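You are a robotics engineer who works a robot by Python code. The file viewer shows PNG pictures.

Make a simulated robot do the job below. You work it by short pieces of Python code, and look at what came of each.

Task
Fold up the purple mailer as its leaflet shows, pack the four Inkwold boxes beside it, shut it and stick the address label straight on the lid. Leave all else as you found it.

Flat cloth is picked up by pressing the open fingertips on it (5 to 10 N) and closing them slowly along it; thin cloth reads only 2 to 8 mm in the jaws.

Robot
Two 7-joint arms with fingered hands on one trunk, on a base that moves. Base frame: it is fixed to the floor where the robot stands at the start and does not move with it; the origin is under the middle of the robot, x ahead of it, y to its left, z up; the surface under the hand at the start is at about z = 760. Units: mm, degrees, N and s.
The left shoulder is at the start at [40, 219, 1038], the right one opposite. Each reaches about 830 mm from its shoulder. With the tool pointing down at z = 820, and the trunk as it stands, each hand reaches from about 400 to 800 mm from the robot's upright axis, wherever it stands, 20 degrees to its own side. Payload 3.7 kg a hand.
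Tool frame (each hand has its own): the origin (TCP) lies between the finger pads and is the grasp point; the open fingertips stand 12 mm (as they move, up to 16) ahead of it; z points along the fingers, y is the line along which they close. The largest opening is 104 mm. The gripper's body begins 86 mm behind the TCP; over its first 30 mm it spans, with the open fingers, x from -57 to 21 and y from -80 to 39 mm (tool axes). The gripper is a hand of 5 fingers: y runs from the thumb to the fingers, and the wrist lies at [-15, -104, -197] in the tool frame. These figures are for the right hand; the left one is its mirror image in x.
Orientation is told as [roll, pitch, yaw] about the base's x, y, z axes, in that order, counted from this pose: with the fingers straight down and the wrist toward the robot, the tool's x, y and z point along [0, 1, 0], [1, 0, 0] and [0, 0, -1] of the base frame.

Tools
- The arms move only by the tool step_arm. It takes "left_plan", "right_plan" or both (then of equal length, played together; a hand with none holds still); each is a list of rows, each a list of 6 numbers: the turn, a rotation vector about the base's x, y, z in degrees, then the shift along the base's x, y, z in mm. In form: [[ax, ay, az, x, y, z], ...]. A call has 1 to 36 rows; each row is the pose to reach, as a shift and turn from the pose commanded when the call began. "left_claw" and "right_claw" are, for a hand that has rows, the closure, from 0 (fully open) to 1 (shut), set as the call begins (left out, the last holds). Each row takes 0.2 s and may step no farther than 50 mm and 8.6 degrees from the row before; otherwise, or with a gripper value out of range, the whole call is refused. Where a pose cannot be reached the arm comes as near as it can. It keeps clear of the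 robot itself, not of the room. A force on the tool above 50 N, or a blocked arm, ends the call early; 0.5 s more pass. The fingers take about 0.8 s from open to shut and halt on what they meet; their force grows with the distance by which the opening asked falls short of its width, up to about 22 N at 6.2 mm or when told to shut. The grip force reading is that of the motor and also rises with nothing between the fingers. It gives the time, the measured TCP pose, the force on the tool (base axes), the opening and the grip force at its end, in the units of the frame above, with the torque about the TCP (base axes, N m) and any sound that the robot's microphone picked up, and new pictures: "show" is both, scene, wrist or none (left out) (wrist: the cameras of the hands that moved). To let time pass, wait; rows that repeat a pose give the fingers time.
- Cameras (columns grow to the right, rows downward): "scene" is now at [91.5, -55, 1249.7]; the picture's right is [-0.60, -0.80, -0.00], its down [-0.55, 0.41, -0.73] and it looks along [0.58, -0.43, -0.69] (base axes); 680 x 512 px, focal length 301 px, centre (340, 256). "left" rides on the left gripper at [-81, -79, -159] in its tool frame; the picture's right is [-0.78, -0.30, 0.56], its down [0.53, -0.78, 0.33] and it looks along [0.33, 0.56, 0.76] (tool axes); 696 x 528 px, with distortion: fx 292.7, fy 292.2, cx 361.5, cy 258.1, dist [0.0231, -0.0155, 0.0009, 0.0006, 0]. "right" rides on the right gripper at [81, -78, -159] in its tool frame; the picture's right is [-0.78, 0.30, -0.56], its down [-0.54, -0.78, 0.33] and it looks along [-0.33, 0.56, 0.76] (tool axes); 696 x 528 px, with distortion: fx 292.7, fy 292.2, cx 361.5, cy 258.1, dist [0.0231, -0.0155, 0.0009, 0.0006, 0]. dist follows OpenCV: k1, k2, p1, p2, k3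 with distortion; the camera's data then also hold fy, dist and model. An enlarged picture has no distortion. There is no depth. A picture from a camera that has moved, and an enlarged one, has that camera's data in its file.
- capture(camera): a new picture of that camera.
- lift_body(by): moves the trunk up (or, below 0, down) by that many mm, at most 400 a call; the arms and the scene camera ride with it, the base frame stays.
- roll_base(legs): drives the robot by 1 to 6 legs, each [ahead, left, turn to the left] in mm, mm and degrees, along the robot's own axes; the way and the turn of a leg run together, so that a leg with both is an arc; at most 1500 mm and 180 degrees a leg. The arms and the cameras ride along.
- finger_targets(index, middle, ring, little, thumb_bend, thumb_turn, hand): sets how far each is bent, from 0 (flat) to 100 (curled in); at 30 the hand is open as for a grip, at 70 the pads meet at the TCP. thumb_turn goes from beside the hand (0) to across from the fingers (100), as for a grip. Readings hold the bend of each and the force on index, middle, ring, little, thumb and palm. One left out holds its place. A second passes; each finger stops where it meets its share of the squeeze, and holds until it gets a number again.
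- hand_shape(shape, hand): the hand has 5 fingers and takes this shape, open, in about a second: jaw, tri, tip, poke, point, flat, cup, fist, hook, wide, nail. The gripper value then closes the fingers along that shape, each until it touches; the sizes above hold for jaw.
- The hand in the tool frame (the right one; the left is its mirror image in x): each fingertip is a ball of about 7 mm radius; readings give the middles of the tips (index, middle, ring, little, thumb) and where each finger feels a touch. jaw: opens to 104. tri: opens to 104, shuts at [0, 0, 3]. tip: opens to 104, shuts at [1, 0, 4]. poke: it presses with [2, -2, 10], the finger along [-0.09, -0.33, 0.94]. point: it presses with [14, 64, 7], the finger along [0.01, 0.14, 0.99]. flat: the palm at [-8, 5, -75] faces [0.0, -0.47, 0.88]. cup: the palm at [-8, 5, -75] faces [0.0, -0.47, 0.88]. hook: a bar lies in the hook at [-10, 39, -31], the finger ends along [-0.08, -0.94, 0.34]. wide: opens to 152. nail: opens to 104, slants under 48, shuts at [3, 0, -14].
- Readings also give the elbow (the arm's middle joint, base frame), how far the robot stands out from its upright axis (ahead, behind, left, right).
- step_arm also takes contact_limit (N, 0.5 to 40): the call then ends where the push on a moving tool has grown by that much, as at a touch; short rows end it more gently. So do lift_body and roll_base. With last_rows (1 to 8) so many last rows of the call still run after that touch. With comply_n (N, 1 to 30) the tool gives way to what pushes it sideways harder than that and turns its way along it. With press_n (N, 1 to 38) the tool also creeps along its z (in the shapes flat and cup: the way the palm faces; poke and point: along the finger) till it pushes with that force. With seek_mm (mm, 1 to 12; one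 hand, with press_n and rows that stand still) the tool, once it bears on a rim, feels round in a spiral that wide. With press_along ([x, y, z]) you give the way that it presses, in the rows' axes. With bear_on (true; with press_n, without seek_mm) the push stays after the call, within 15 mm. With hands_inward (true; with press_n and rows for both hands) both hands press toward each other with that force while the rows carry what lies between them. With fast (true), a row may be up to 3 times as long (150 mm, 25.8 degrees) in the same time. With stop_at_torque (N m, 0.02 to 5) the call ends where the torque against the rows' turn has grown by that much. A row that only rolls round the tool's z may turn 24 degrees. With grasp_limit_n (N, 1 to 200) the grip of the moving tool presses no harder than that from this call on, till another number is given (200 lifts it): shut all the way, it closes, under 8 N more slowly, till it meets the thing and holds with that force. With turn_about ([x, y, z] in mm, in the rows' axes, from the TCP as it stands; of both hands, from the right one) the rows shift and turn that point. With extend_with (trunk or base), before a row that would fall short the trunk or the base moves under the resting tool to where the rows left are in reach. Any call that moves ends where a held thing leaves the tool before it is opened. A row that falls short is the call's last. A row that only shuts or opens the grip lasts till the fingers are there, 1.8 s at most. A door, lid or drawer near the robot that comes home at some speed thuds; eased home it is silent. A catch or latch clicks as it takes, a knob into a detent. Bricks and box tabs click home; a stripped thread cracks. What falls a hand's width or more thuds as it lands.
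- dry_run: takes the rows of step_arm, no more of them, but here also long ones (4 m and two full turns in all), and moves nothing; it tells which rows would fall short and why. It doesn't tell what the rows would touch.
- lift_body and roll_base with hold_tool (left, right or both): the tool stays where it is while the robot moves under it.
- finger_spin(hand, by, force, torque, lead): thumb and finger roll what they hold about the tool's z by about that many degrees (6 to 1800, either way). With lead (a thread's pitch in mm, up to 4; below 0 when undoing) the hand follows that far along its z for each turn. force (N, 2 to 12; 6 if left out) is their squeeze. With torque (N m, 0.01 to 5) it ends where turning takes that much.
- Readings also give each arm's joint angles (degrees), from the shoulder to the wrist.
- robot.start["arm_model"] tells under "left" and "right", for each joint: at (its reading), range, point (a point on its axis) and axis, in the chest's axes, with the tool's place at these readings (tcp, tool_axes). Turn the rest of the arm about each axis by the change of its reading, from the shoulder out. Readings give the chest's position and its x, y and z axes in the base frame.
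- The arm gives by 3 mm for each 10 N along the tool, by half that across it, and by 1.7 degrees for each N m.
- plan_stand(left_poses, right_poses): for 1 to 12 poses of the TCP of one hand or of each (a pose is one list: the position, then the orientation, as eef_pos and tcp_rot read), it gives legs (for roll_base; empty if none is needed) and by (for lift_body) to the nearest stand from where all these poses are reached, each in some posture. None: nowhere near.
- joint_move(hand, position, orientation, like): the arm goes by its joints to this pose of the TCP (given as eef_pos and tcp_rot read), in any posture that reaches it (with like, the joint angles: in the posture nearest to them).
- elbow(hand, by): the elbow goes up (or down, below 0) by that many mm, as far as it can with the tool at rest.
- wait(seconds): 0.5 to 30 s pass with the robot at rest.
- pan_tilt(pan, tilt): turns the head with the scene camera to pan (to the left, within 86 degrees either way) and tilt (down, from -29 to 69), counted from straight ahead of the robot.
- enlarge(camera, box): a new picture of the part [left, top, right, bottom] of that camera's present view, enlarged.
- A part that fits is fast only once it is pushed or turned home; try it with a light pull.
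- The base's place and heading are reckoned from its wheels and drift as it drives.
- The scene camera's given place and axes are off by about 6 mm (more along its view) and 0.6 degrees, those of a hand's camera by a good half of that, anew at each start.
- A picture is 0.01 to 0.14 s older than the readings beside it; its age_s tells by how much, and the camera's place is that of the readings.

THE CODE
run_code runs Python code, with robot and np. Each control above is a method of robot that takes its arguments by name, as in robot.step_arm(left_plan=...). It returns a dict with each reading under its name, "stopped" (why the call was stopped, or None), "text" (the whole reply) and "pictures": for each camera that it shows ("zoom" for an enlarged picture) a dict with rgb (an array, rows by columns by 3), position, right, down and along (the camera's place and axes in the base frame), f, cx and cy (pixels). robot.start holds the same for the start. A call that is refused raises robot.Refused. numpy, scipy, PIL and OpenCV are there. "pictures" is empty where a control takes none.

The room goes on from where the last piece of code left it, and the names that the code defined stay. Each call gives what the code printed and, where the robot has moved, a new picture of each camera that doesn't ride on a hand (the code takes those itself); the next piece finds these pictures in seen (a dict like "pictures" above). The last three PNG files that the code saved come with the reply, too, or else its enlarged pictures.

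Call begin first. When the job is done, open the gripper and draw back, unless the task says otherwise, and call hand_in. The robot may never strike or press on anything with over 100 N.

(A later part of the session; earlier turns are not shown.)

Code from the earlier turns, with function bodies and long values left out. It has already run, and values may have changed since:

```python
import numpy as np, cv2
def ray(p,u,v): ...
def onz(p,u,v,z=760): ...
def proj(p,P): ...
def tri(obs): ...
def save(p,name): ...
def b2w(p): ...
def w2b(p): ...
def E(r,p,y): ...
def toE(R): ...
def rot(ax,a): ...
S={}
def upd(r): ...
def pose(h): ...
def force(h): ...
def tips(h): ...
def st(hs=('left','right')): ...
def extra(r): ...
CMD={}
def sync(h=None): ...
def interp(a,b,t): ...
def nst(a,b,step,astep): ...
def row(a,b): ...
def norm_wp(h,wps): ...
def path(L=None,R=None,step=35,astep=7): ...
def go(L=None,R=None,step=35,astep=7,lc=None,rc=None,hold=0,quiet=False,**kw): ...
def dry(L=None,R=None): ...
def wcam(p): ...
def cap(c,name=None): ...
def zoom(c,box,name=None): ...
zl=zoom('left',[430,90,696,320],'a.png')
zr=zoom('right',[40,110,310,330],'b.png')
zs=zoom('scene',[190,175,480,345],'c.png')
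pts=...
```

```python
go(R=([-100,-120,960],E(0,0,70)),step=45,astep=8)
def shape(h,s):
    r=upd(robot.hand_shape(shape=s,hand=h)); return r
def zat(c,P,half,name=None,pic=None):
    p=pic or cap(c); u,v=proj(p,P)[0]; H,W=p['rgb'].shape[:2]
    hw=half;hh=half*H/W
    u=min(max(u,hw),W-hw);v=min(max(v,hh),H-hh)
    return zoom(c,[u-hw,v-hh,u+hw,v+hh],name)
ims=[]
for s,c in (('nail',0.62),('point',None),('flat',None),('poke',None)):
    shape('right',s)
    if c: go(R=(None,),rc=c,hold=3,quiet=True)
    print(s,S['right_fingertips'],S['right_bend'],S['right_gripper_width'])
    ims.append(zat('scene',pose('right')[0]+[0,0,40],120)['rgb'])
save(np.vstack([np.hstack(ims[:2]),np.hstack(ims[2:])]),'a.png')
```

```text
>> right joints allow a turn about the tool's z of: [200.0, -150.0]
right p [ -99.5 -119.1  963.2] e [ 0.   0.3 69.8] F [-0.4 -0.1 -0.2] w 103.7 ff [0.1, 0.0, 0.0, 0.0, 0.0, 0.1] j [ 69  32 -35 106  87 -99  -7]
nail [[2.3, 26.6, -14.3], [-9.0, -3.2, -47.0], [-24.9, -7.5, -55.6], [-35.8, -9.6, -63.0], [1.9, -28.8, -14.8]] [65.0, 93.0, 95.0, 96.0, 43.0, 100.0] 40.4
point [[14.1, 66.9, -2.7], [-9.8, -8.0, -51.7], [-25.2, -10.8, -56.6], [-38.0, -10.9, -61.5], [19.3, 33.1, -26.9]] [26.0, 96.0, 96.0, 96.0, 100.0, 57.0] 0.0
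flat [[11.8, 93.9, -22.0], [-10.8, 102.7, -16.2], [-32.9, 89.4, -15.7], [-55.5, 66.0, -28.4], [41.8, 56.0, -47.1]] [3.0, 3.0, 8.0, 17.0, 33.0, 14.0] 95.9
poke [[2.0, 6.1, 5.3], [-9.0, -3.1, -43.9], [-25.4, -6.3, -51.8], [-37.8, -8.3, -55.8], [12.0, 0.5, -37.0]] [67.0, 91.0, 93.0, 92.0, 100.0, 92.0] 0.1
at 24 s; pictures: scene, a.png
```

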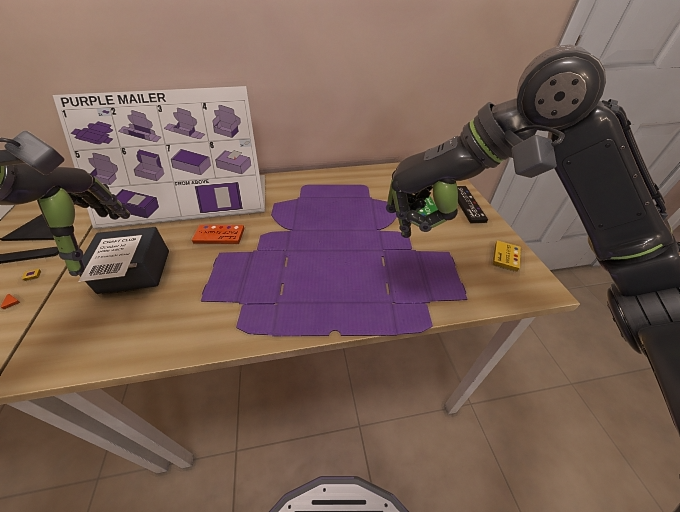

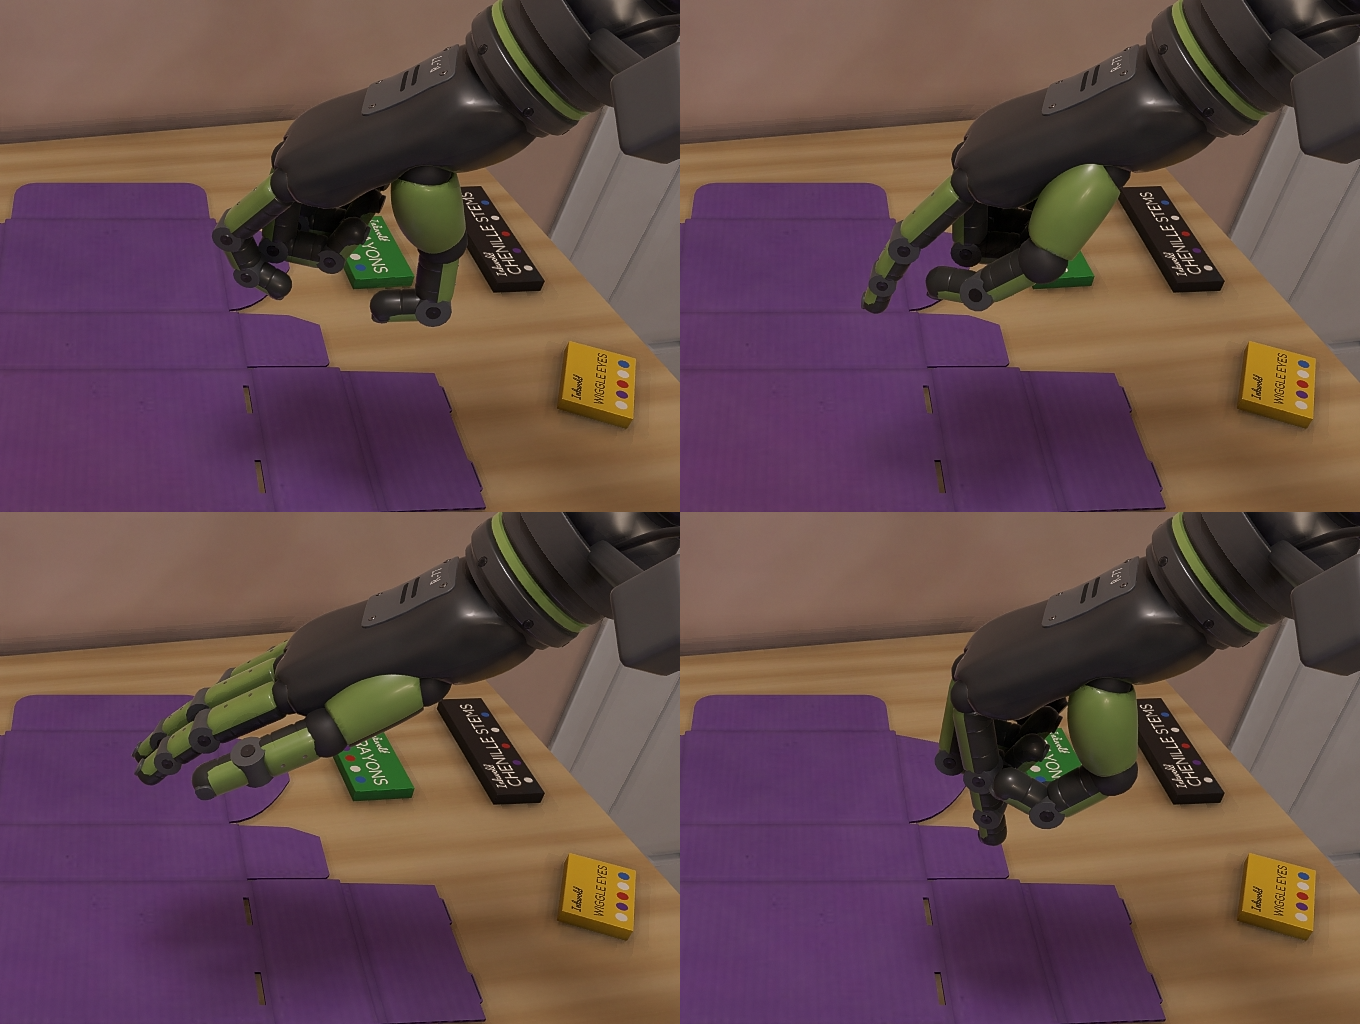

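```python
shape('left','poke')
shape('right','nail'); go(R=([-175,-90,900],E(0,0,0)),rc=0.62,step=45,astep=8)
go(L=([0,55,850],E(0,0,-60)),step=45,astep=8)
go(L=([0,55,790],None))
go(L=([0,55,760],None),step=5,contact_limit=3)
print(tips('left'))
```

```text
>> right joints allow a turn about the tool's z of: [120.0, -260.0]
right p [-176.4  -88.8  900.7] e [ 0.   0.  -0.2] F [ 0.5 -1.5 -0.2] w 40.7 ff [0.0, 0.1, 0.0, 0.0, 0.1, 0.0] j [  83   30  -68  137   61 -113   92]
  >> left joints allow a turn about the tool's z of: [90.0, -190.0]
left p [ -1.9  54.5 853.8] e [ -0.1   0.  -60. ] F [ 0.3 -0.4 -0.4] w 0.0 ff [0.0, 0.0, 0.1, 0.0, 0.0, 0.0] j [ 73  34 -62  92  80 -71  -6]
  >> left joints allow a turn about the tool's z of: [100.0, -190.0]
left p [ -0.   55.2 791.5] e [ -0.2   0.  -60. ] F [0.2 0.  0.2] w 0.0 ff [0.0, 0.0, 0.0, 0.1, 0.0, 0.0] j [ 66  34 -64  91  76 -65  -9]
  >> left_touch: [[-4.3, 4.4, 11.6], -, -, -, -]
  >> left joints allow a turn about the tool's z of: [100.0, -200.0]
  >> stopped in row 5 (left hand): the force on the tool changed by as much as was asked; the commanded pose now lies on the row's line, as far along as the tool got
left p [ -0.1  55.  773.7] e [ -0.3  -0.1 -60. ] F [-0.8  0.7  0.8] w 0.0 ff [1.6, 0.1, 0.1, 0.1, 0.0, 0.0] j [ 65  34 -65  91  75 -63  -9]
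STOPPED: stopped in row 5 (left hand): the force on the tool changed by as much as was asked; the commanded pose now lies on the row's line, as far along as the tool got
[[ -0.18  51.9  771.01]
 [  6.3   63.01 820.74]
 [ 19.08  74.33 828.05]
 [ 28.28  80.7  836.09]
 [ -6.21  54.39 814.43]]
at 33 s; pictures: scene
```

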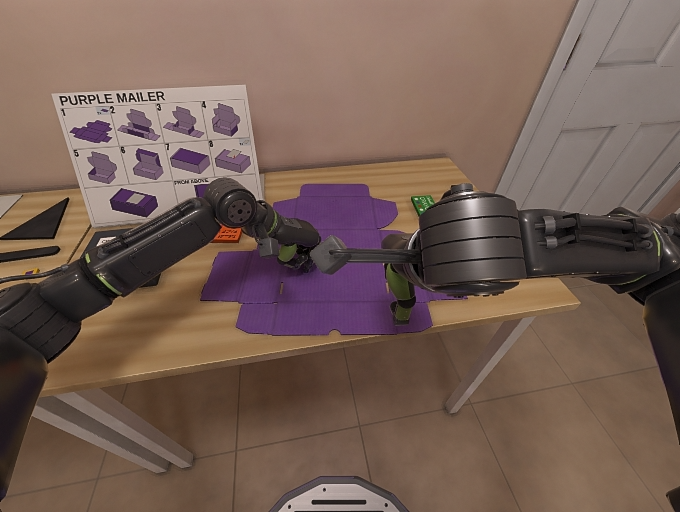

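```python
go(L=(None,),hold=6,press_n=8,bear_on=True,press_along=[0,0,-1])
print(tips('left')[0],S['left_fingertips'][0])
go(R=([-135,-60,815],E(0,-8,0)))
print(tips('right'))
pr=cap('right','a.png'); pl=cap('left','b.png')
zat('right',tips('right')[4],80,'c.png')
st()
```

```text
>> left_mean force: [0.17, -1.51, 4.89]
  >> left_still pressing with: 8
  >> left_touch: [[-7.3, -8.1, 6.4], -, -, -, -]
  >> right_mean force: [0.03, -0.12, 0.16]
  >> left joints allow a turn about the tool's z of: [100.0, -200.0]
left p [  0.1  54.7 770.3] e [ -0.2  -0.3 -60. ] F [ 1.1 -1.6  2.9] w 0.0 ff [3.3, 0.1, 0.0, 0.0, 0.0, 0.1] j [ 65  34 -65  90  75 -62 -10]
[ -7.49  60.63 772.27] [-3.6, -8.9, -2.0]
  >> left_still pressing with: 8
  >> left_touch: [[-6.8, -8.1, 6.2], -, -, -, -]
  >> right joints allow a turn about the tool's z of: [70.0, -260.0]
right p [-134.8  -57.4  814.6] e [-0.1 -7.8  0. ] F [-0.3 -0.2  0. ] w 40.7 ff [0.0, 0.0, 0.0, 0.0, 0.1, 0.0] j [  80   27  -91  132   36 -101   98]
[[-109.19  -57.58  832.64]
 [-144.07  -66.32  860.28]
 [-149.47  -82.21  868.04]
 [-151.29  -93.8   873.97]
 [-164.92  -56.88  826.11]]
left p [  0.1  54.9 770.4] e [ -0.3  -0.5 -60.1] F [-0.8 -0.5  9.3] w 0.0 ff [9.8, 0.0, 0.0, 0.0, 0.0, 0.0] j [ 64  34 -66  90  75 -62 -10]
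right p [-134.8  -57.4  814.6] e [-0.1 -7.8  0. ] F [-0.3 -0.2  0. ] w 40.7 ff [0.0, 0.0, 0.0, 0.0, 0.1, 0.0] j [  80   27  -91  132   36 -101   98]
at 37 s; pictures: scene, a.png, b.png, c.png
```

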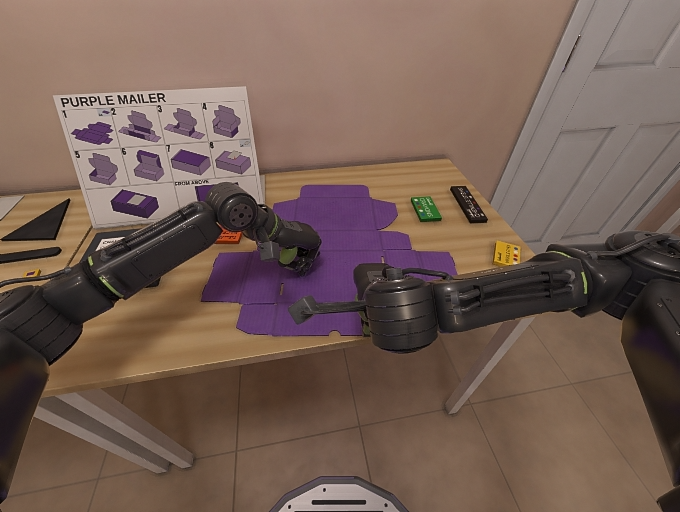

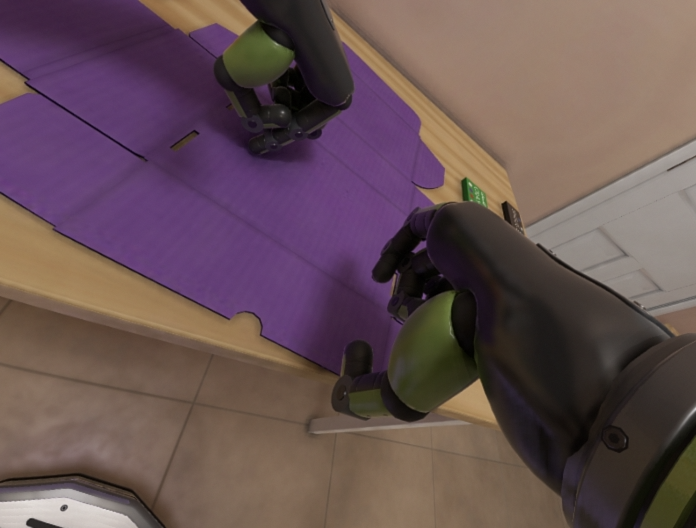

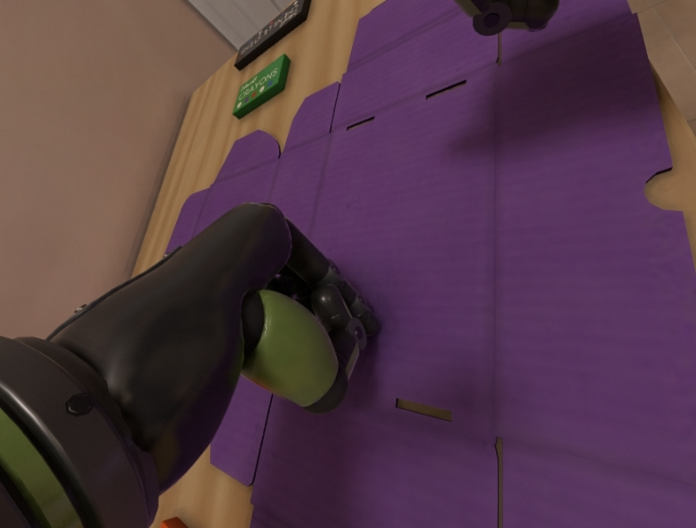

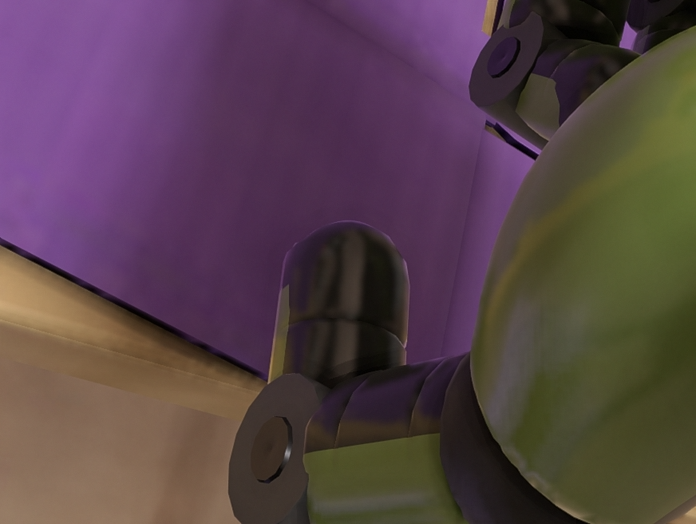

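```python
go(R=([-100,-60,790],E(0,0,0)))
go(R=([-100,-60,745],None),step=5,contact_limit=2)
print(tips('right'),S['right_fingertips'])
zat('left',tips('right')[4],90,'a.png')
```

```text
>> left_still pressing with: 8
  >> left_touch: [[-6.9, -7.4, 7.5], -, -, -, -]
  >> right joints allow a turn about the tool's z of: [90.0, -240.0]
right p [-99.1 -58.1 789.9] e [ 0.1 -0.1 -0.1] F [ 0.4 -0.7  0.1] w 40.7 ff [0.0, 0.0, 0.0, 0.0, 0.1, 0.0] j [ 78  28 -89 120  42 -92  90]
  >> left_still pressing with: 8
  >> left_touch: [[-7.0, -8.3, 6.4], -, -, -, -]
  >> right_touch: [[5.5, 22.8, -6.0], -, -, -, -]
  >> right joints allow a turn about the tool's z of: [90.0, -240.0]
  >> stopped in row 9 (right hand): the force on the tool changed by as much as was asked; the commanded pose now lies on the row's line, as far along as the tool got
right p [-100.5  -58.2  757. ] e [ 0.1 -0.2 -0.1] F [0.4 1.2 1. ] w 40.4 ff [1.7, 0.1, 0.0, 0.0, 0.0, 0.0] j [ 76  28 -92 120  38 -89  91]
STOPPED: stopped in row 9 (right hand): the force on the tool changed by as much as was asked; the commanded pose now lies on the row's line, as far along as the tool got
[[ -72.79  -58.51  771.5 ]
 [-103.72  -67.31  803.47]
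 [-108.07  -83.22  811.83]
 [-109.12  -94.83  817.91]
 [-128.89  -57.71  772.4 ]] [[-0.2, 27.8, -14.4], [-9.0, -3.0, -46.5], [-24.9, -7.3, -54.9], [-36.5, -8.3, -61.0], [0.5, -28.3, -15.5]]
at 41 s; pictures: scene, a.png
```

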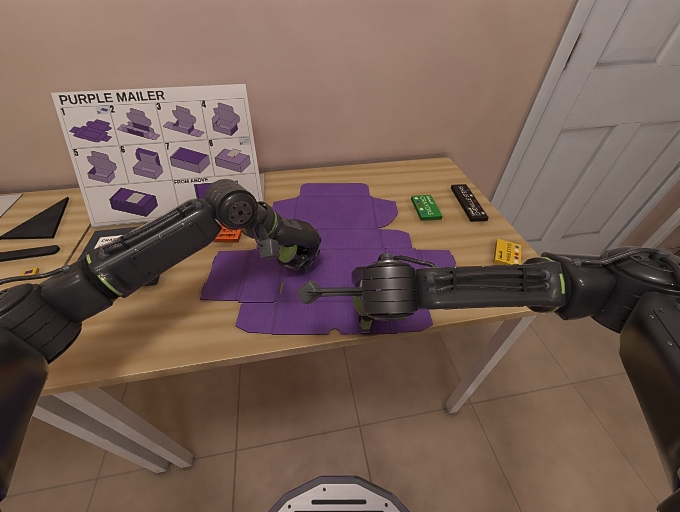

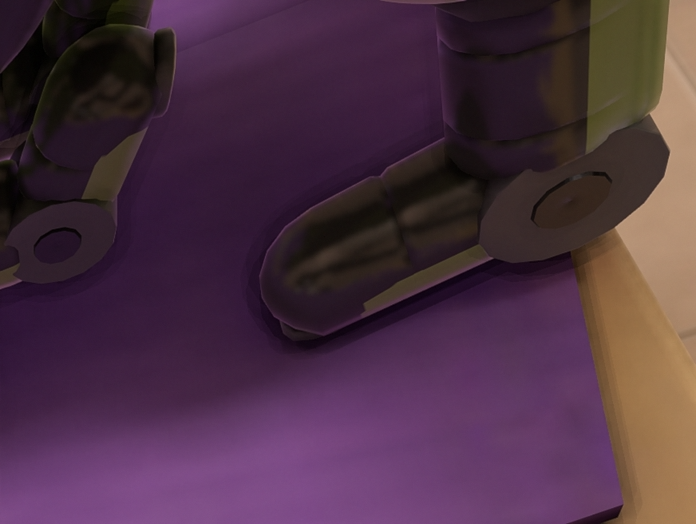

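```python
def fing(h,**k):
    r=upd(robot.finger_targets(hand=h,**k)); return r
go(R=([-100,-50,785],E(0,0,0)),quiet=True)
fing('right',index=5); print(S['right_fingertips'],S['right_bend'])
go(R=([-100,-50,765],None),quiet=True)
go(R=([-100,-50,745],None),step=3,contact_limit=2)
print(tips('right'),S['right_fingertips'])
zat('left',tips('right')[4],90,'a.png')
```

```text
[[8.2, 46.7, -5.8], [-9.0, -3.0, -46.5], [-24.9, -7.3, -54.9], [-36.5, -8.3, -61.0], [0.5, -28.3, -15.5]] [43.0, 93.0, 95.0, 96.0, 42.0, 100.0]
  >> left_still pressing with: 8
  >> left_touch: [[-6.9, -7.9, 6.8], -, -, -, -]
  >> right_touch: [[10.8, 77.9, -4.3], -, -, -, -]
  >> right joints allow a turn about the tool's z of: [90.0, -240.0]
  >> stopped in row 4 (right hand): the force on the tool changed by as much as was asked; the commanded pose now lies on the row's line, as far along as the tool got
right p [-99.3 -50.6 758.6] e [ 0.2  0.1 -0.2] F [-0.2  0.6  0.8] w 91.5 ff [0.7, 0.0, 0.1, 0.1, 0.0, 0.1] j [ 76  27 -91 118  39 -90  91]
STOPPED: stopped in row 4 (right hand): the force on the tool changed by as much as was asked; the commanded pose now lies on the row's line, as far along as the tool got
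[[ -20.87  -39.72  768.7 ]
 [-102.28  -59.76  805.07]
 [-106.62  -75.67  813.43]
 [-107.65  -87.29  819.49]
 [-127.6   -50.06  774.15]] [[11.2, 78.4, -10.2], [-9.0, -3.0, -46.5], [-24.9, -7.3, -54.9], [-36.5, -8.3, -61.0], [0.5, -28.3, -15.5]]
at 45 s; pictures: scene, a.png
```

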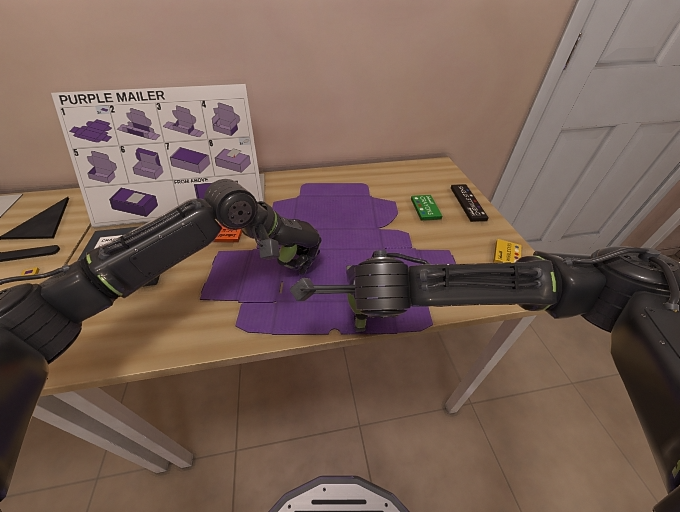

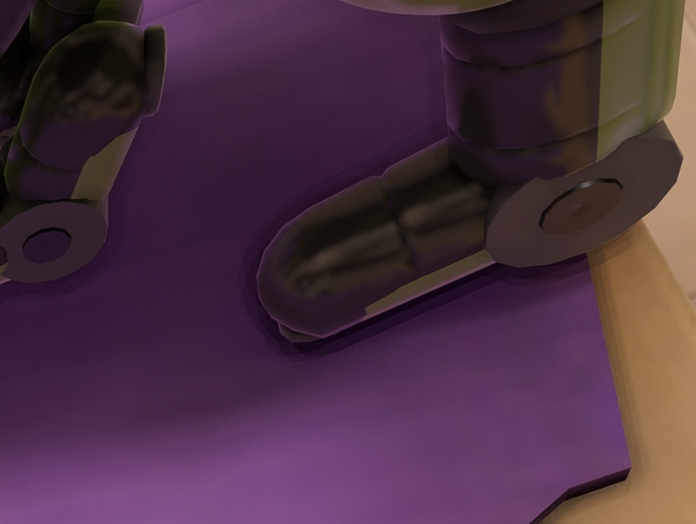

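```python
go(R=([-100,-50,795],E(0,0,0)),quiet=True)
fing('right',index=97); upd(robot.wait(seconds=1.5)); print(S['right_fingertips'],S['right_bend'])
go(R=([-100,-50,765],None),quiet=True)
go(R=([-100,-50,745],None),step=3,contact_limit=2)
print(tips('right'),S['right_fingertips'])
zat('left',tips('right')[4]+[10,0,15],130,'a.png')
```

```text
[[6.2, -5.1, -6.1], [-9.0, -3.0, -46.5], [-24.9, -7.3, -54.9], [-36.5, -8.3, -61.0], [0.5, -28.3, -15.5]] [76.0, 93.0, 95.0, 96.0, 43.0, 100.0]
  >> left_still pressing with: 8
  >> left_touch: [[-7.1, -7.9, 7.4], -, -, -, -]
  >> right_touch: [-, -, -, -, [1.1, -27.5, -6.6]]
  >> right joints allow a turn about the tool's z of: [90.0, -240.0]
  >> stopped in row 5 (right hand): the force on the tool changed by as much as was asked; the commanded pose now lies on the row's line, as far along as the tool got
right p [-100.8  -49.4  756.7] e [-0.4  0.5  0.2] F [ 0.6 -0.7  0.4] w 8.3 ff [0.1, 0.0, 0.1, 0.0, 0.4, 0.0] j [ 75  26 -91 118  38 -90  90]
STOPPED: stopped in row 5 (right hand): the force on the tool changed by as much as was asked; the commanded pose now lies on the row's line, as far along as the tool got
[[-117.6   -45.01  792.92]
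 [-103.36  -58.09  803.29]
 [-107.53  -73.95  811.83]
 [-108.44  -85.51  818.02]
 [-128.96  -48.9   772.44]] [[4.2, -17.1, -36.1], [-9.0, -3.0, -46.5], [-24.9, -7.3, -54.9], [-36.5, -8.3, -61.0], [0.5, -28.3, -15.5]]
at 51 s; pictures: scene, a.png
```

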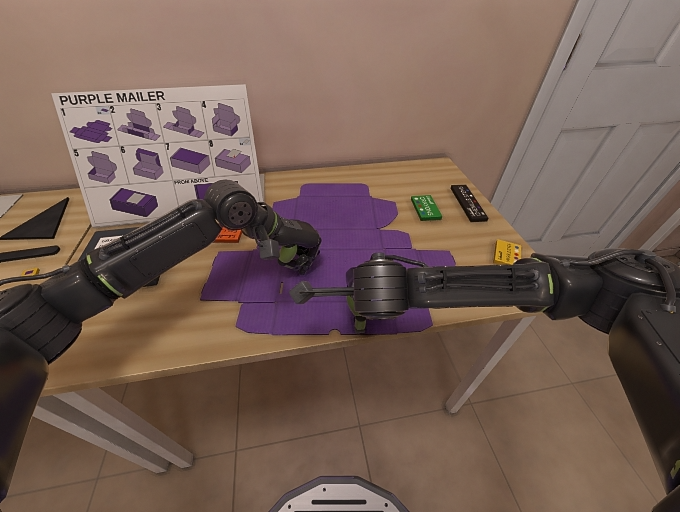

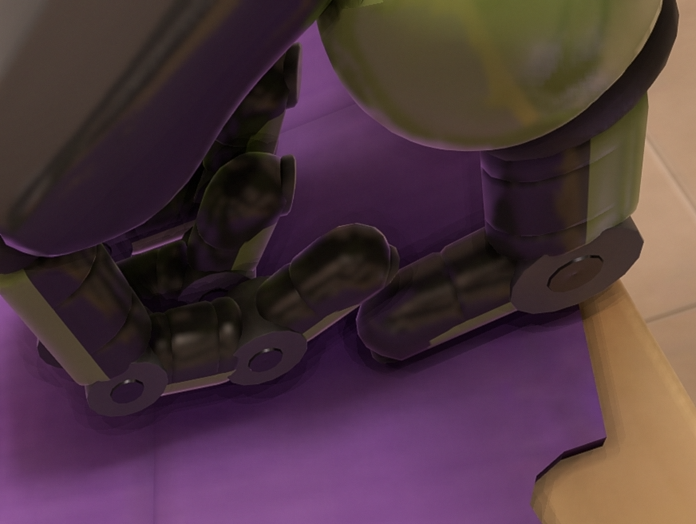

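```python
go(R=[([-100,-40,768],E(0,0,0)),([-130,-35,768],None)],quiet=True)
go(R=([-130,-35,745],None),step=3,contact_limit=2)
print(tips('right')[4])
zat('left',tips('right')[4]+[10,0,5],70,'a.png')
p=CMD['right'][0]
go(R=(p+[20,0,-0.5],None),step=3,contact_limit=6)
print(tips('right')[4])
zat('left',tips('right')[4]+[10,0,5],70,'b.png')
```

```text
>> left_still pressing with: 8
  >> left_touch: [[-7.3, -7.6, 7.4], -, -, -, -]
  >> right_touch: [-, -, -, -, [-3.4, -22.2, -7.4]]
  >> right joints allow a turn about the tool's z of: [80.0, -250.0]
  >> stopped in row 6 (right hand): the force on the tool changed by as much as was asked; the commanded pose now lies on the row's line, as far along as the tool got
right p [-130.4  -34.8  755.9] e [ 0.2  0.  -0.1] F [-0.3 -0.3  0.2] w 27.7 ff [0.0, 0.0, 0.0, 0.1, 0.3, 0.0] j [ 74  24 -91 122  36 -96  95]
STOPPED: stopped in row 6 (right hand): the force on the tool changed by as much as was asked; the commanded pose now lies on the row's line, as far along as the tool got
[-158.65  -34.35  771.4 ]
  >> left_still pressing with: 8
  >> left_touch: [[-6.9, -8.7, 7.0], -, -, -, -]
  >> right_touch: [-, -, -, -, [1.5, -28.0, -7.0]]
  >> right joints allow a turn about the tool's z of: [90.0, -240.0]
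right p [-110.9  -35.5  755.5] e [ 0.2  0.1 -0.1] F [-1.1 -0.5  2.5] w 27.6 ff [0.0, 0.0, 0.0, 0.0, 2.3, 0.1] j [ 74  24 -90 119  37 -93  92]
[-139.19  -34.96  771.05]
at 55 s; pictures: scene, a.png, b.png
```

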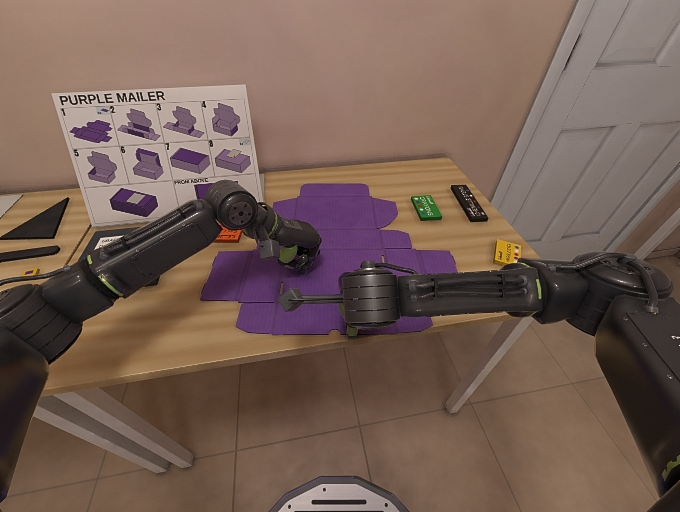

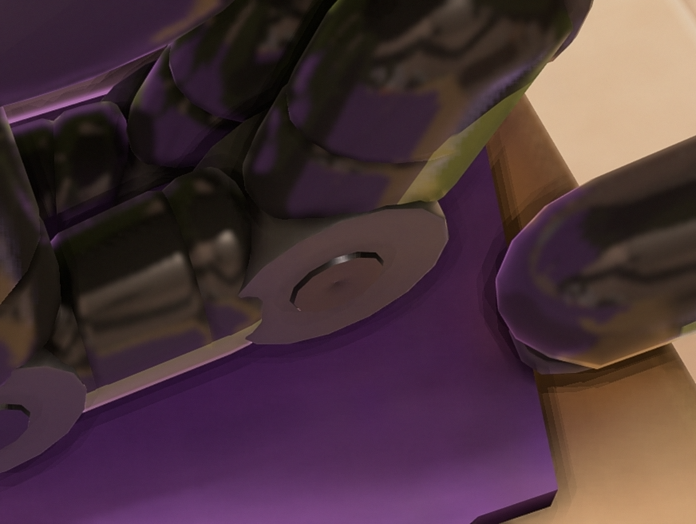

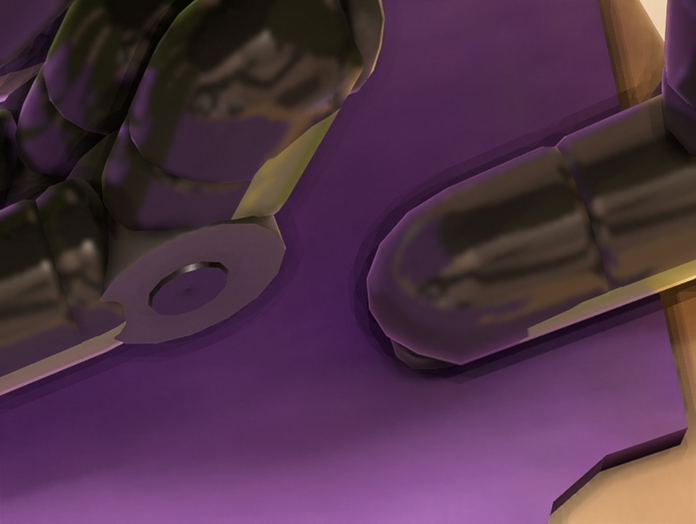

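```python
go(R=[([-111,-35,764],E(0,0,0)),([-138,-32,764],None)],quiet=True)
go(R=([-138,-32,750],None),step=2,contact_limit=2)
print(tips('right')[4])
zat('left',tips('right')[4]+[10,0,5],70,'a.png')
```

```text
>> left_still pressing with: 8
  >> left_touch: [[-6.6, -7.1, 8.1], -, -, -, -]
  >> right_touch: [-, -, -, -, [0.8, -27.7, -6.5]]
  >> right joints allow a turn about the tool's z of: [80.0, -250.0]
  >> stopped in row 7 (right hand): the force on the tool changed by as much as was asked; the commanded pose now lies on the row's line, as far along as the tool got
right p [-137.1  -32.   752. ] e [ 0.  -0.1 -0.1] F [0.5 0.2 0.3] w 27.5 ff [0.0, 0.0, 0.0, 0.1, 0.5, 0.0] j [ 72  23 -91 123  35 -97  95]
STOPPED: stopped in row 7 (right hand): the force on the tool changed by as much as was asked; the commanded pose now lies on the row's line, as far along as the tool got
[-165.43  -31.47  767.45]
at 58 s; pictures: scene, a.png
```

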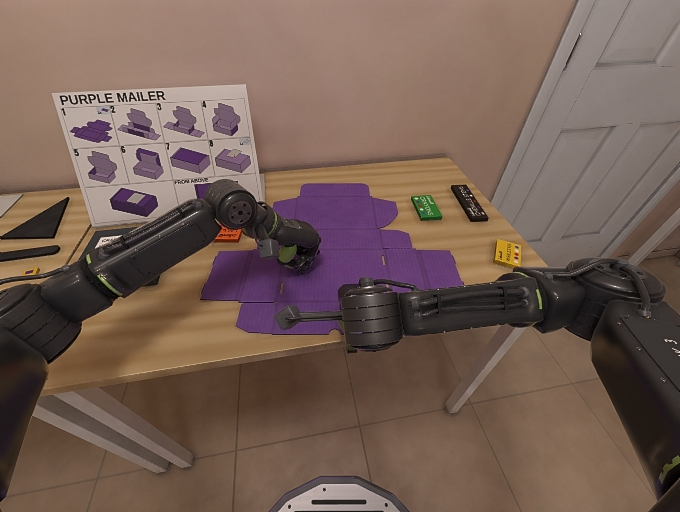

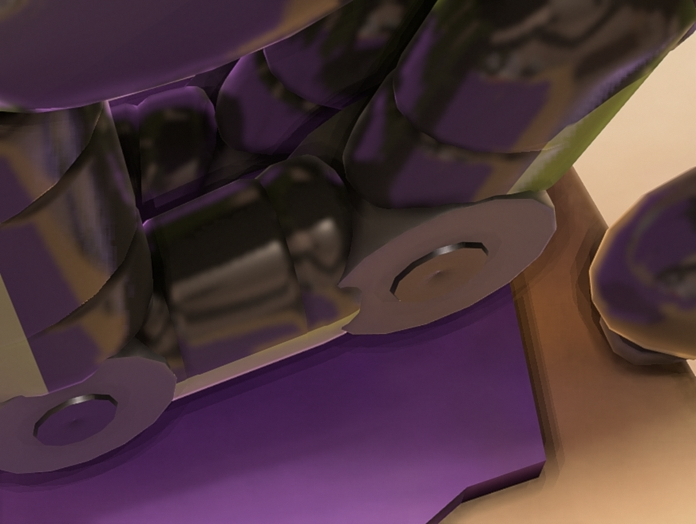

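```python
p=CMD['right'][0]
go(R=(p+[20,0,-0.3],None),step=2,contact_limit=6)
print(tips('right')[4])
zat('left',tips('right')[4]+[10,0,5],90,'a.png')
```

```text
>> left_still pressing with: 8
  >> left_touch: [[-7.6, -6.8, 7.5], -, -, -, -]
  >> right_touch: [-, -, -, -, [-0.8, -22.4, -8.0]]
  >> right joints allow a turn about the tool's z of: [80.0, -250.0]
  >> stopped in row 10 (right hand): the force on the tool changed by as much as was asked; the commanded pose now lies on the row's line, as far along as the tool got
right p [-125.6  -32.7  753.5] e [-0.1  0.1 -0.1] F [-1.3 -1.7 -0.1] w 28.5 ff [0.0, 0.0, 0.1, 0.0, 2.4, 0.0] j [ 73  23 -90 121  36 -95  94]
STOPPED: stopped in row 10 (right hand): the force on the tool changed by as much as was asked; the commanded pose now lies on the row's line, as far along as the tool got
[-153.15  -31.98  768.25]
at 61 s; pictures: scene, a.png
```

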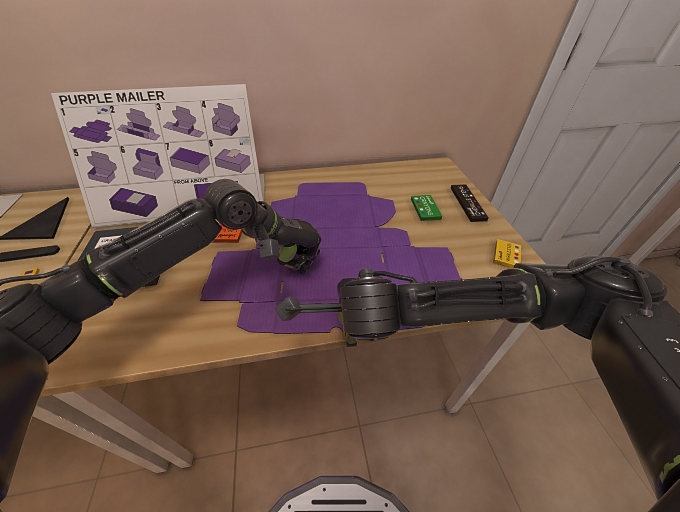

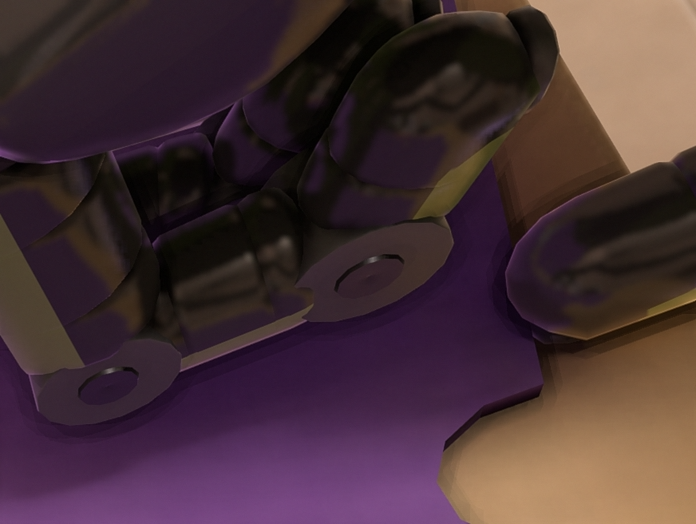

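```python
p=CMD['right'][0]
go(R=[(p+[1,0,3],None),(p+[2.5,0,10],None),(p+[5,0,18],None)],step=2)
print(tips('right')[4])
zat('left',tips('right')[4]+[10,0,5],160,'a.png')
```

```text
>> left_still pressing with: 8
  >> left_touch: [[-6.1, -6.8, 6.9], -, -, -, -]
  >> right joints allow a turn about the tool's z of: [80.0, -250.0]
right p [-121.6  -32.2  770.9] e [-0.1 -0.4  0. ] F [ 0.1  0.6 -0.4] w 28.0 ff [0.0, 0.0, 0.0, 0.0, 0.0, 0.1] j [ 74  23 -88 121  38 -97  93]
[-150.33  -31.15  785.7 ]
at 63 s; pictures: scene, a.png
```

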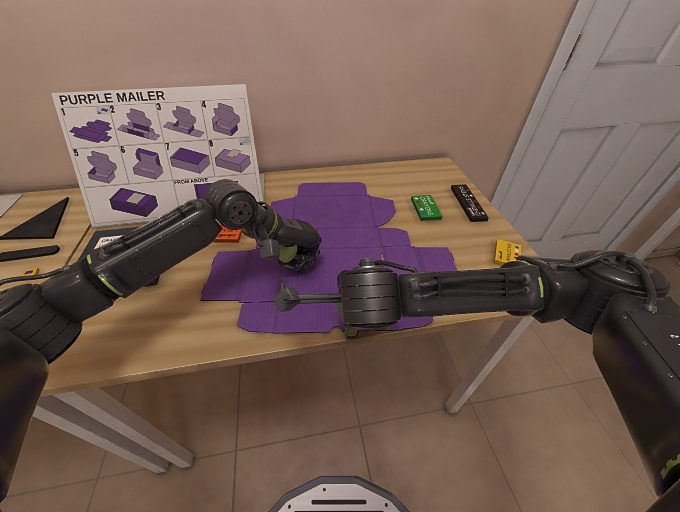

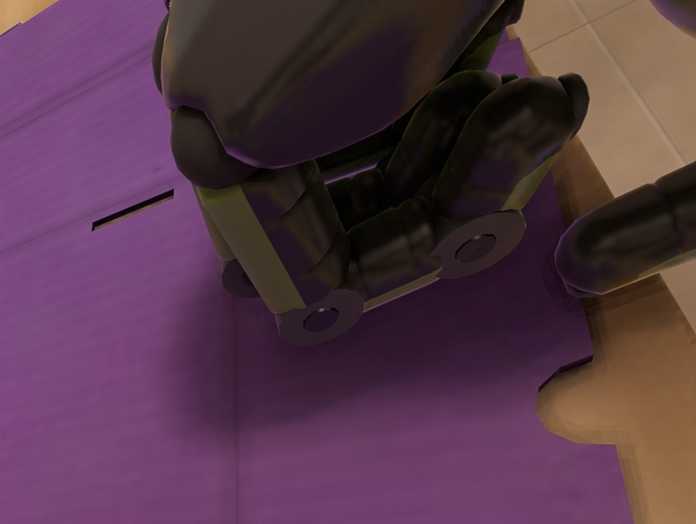

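```python
go(R=([-170,-60,800],None),quiet=True)
cap('left','a.png');pr=cap('right','b.png')
zat('right',[-120,60,762],130,'c.png')
```

```text
at 64 s; pictures: scene, a.png, b.png, c.png
```

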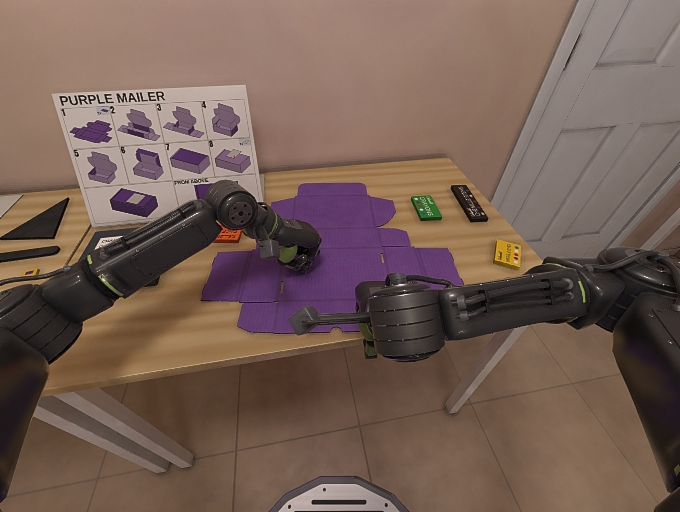

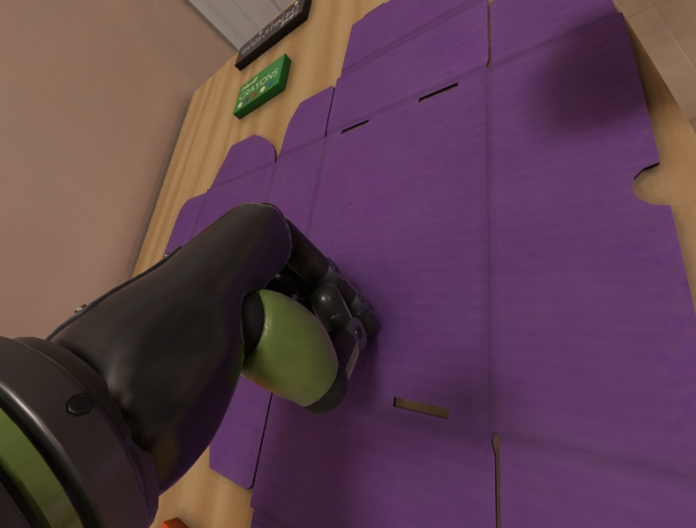

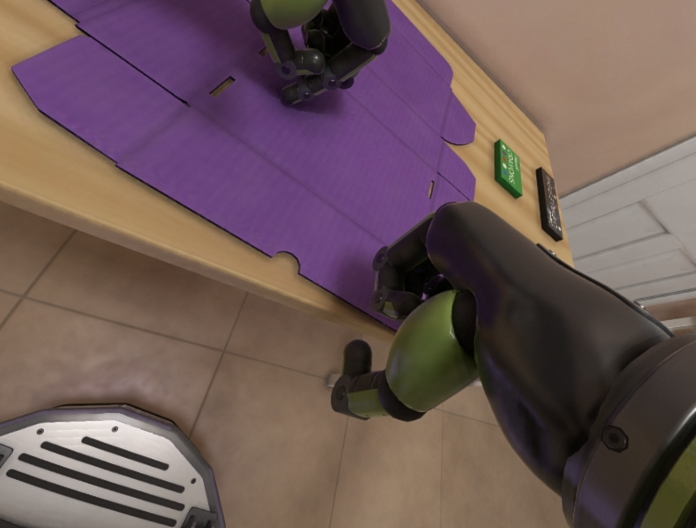

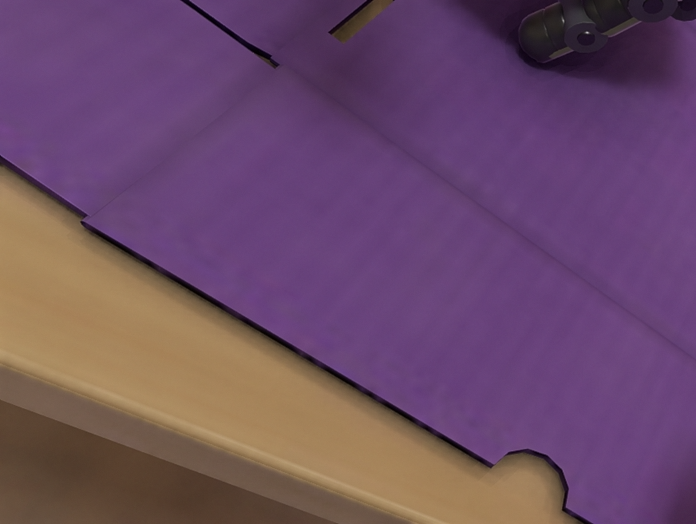

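```python
go(R=[([-136,-40,765],E(0,0,0)),([-136,-40,753],None)],quiet=True,step=15)
go(R=([-112,-40,752.5],None),step=2,contact_limit=4)
print(tips('right')[4])
zat('left',tips('right')[4]+[10,0,5],120,'a.png')
```

```text
>> left_still pressing with: 8
  >> left_touch: [[-7.4, -7.5, 7.7], -, -, -, -]
  >> right_touch: [-, -, -, -, [-0.2, -25.8, -7.8]]
  >> right joints allow a turn about the tool's z of: [80.0, -250.0]
  >> stopped in row 9 (right hand): the force on the tool changed by as much as was asked; the commanded pose now lies on the row's line, as far along as the tool got
right p [-124.1  -38.8  753.4] e [-0.  -0.3  0.1] F [-2.1 -1.4  3.4] w 27.8 ff [0.0, 0.0, 0.1, 0.1, 4.4, 0.1] j [ 71  24 -90 122  34 -95  93]
STOPPED: stopped in row 9 (right hand): the force on the tool changed by as much as was asked; the commanded pose now lies on the row's line, as far along as the tool got
[-152.75  -37.85  768.25]
at 68 s; pictures: scene, a.png
```

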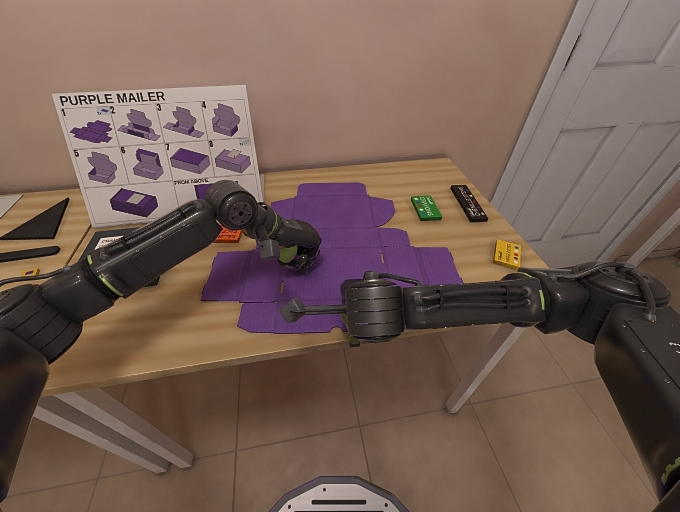

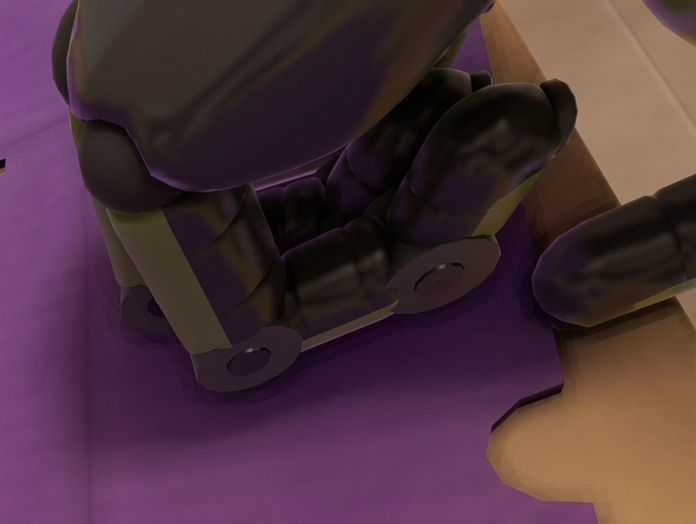

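```python
p=CMD['right'][0].copy()
go(R=(p+[4,0,0.5],None),step=2)
for a in (6,12,20):
    t=np.radians(a)
    go(R=(p+[4+70*(1-np.cos(t))+a*0.1,0,0.5+70*np.sin(t)],None),step=3)
zat('left',tips('right')[4]+[10,0,5],160,'a.png')
```

```text
>> left_still pressing with: 8
  >> left_touch: [[-7.7, -7.4, 7.4], -, -, -, -]
  >> right_touch: [-, -, -, -, [-1.2, -23.7, -8.0]]
  >> right joints allow a turn about the tool's z of: [80.0, -250.0]
right p [-123.4  -39.5  753.5] e [ 0.  -0.1  0.1] F [-5.8  0.   3. ] w 28.3 ff [0.0, 0.0, 0.1, 0.0, 6.9, 0.0] j [ 72  25 -89 121  35 -95  92]
  >> left_still pressing with: 8
  >> left_touch: [[-6.5, -7.3, 6.4], -, -, -, -]
  >> right_touch: [-, -, -, -, [-2.7, -22.8, -5.8]]
  >> right joints allow a turn about the tool's z of: [80.0, -250.0]
right p [-122.8  -38.6  758.4] e [-0.  -0.2  0. ] F [-3.2 -1.7 -1.8] w 29.2 ff [0.0, 0.0, 0.1, 0.1, 3.2, 0.0] j [ 72  25 -89 121  35 -95  92]
  >> left_still pressing with: 8
  >> left_touch: [[-7.1, -7.3, 7.2], -, -, -, -]
  >> right joints allow a turn about the tool's z of: [80.0, -250.0]
right p [-116.5  -39.7  767.1] e [ 0.  -0.2 -0.1] F [-0.2  1.1  0.1] w 27.9 ff [0.0, 0.0, 0.0, 0.1, 0.0, 0.0] j [ 73  25 -88 121  37 -96  91]
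  >> left_still pressing with: 8
  >> left_touch: [[-7.3, -8.9, 7.3], -, -, -, -]
  >> right joints allow a turn about the tool's z of: [80.0, -240.0]
right p [-114.7  -38.4  776.7] e [-0.1 -0.4  0. ] F [ 0.6 -0.2  0. ] w 27.9 ff [0.0, 0.1, 0.0, 0.0, 0.0, 0.1] j [ 74  24 -87 121  38 -96  91]
at 72 s; pictures: scene, a.png
```

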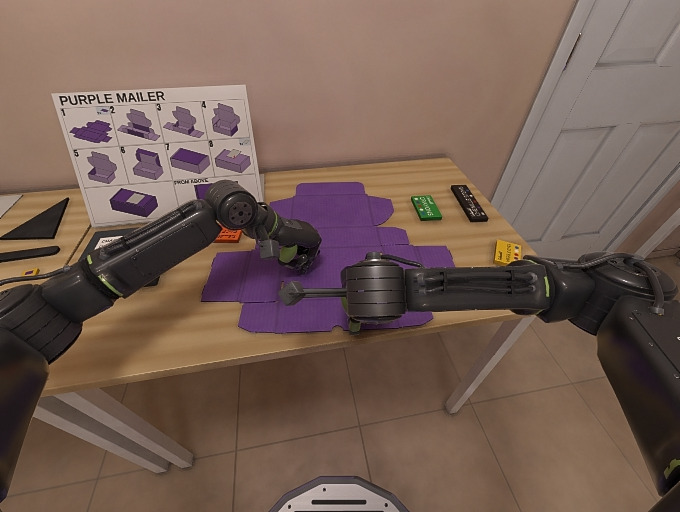

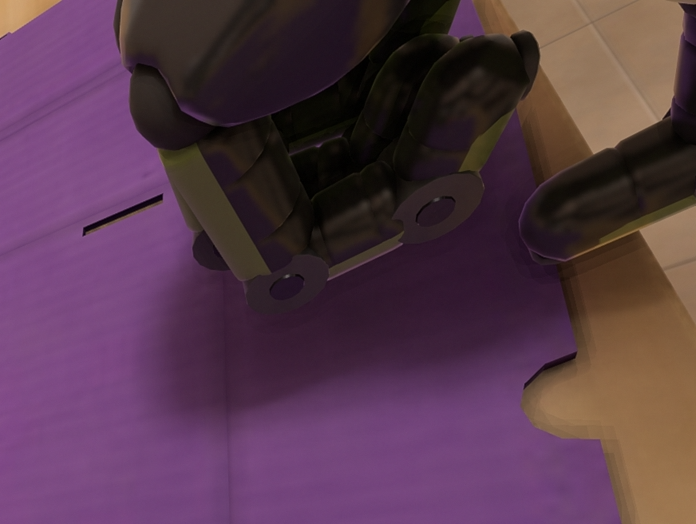

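```python
go(R=([-190,-150,830],None),quiet=True)
sync('left')
go(L=([0,55,830],E(0,0,-60)),quiet=True)
shape('left','jaw')
go(L=([0,55,830],E(0,0,-80)),lc=0.45,hold=3)
print(tips('left'))
zs2=zoom('scene',[190,175,480,345],'a.png')
pl=cap('left','b.png');pr=cap('right','c.png')
```

```text
>> left_mean force: [0.01, -0.16, -0.06]
  >> right_mean force: [0.11, 0.08, 0.09]
  >> left joints allow a turn about the tool's z of: [80.0, -210.0]
left p [ -0.9  57.2 824.8] e [  0.1   0.4 -80.2] F [0.8 0.8 0.7] w 56.0 ff [0.1, 0.1, 0.0, 0.0, 0.1, 0.0] j [ 70  31 -61  82  90 -74 -35]
[[ -1.18  21.33 820.24]
 [ 16.61  23.49 820.47]
 [ 33.2   26.12 824.4 ]
 [ 47.64  26.4  836.91]
 [ -7.04  92.26 822.05]]
at 79 s; pictures: scene, a.png, b.png, c.png
```

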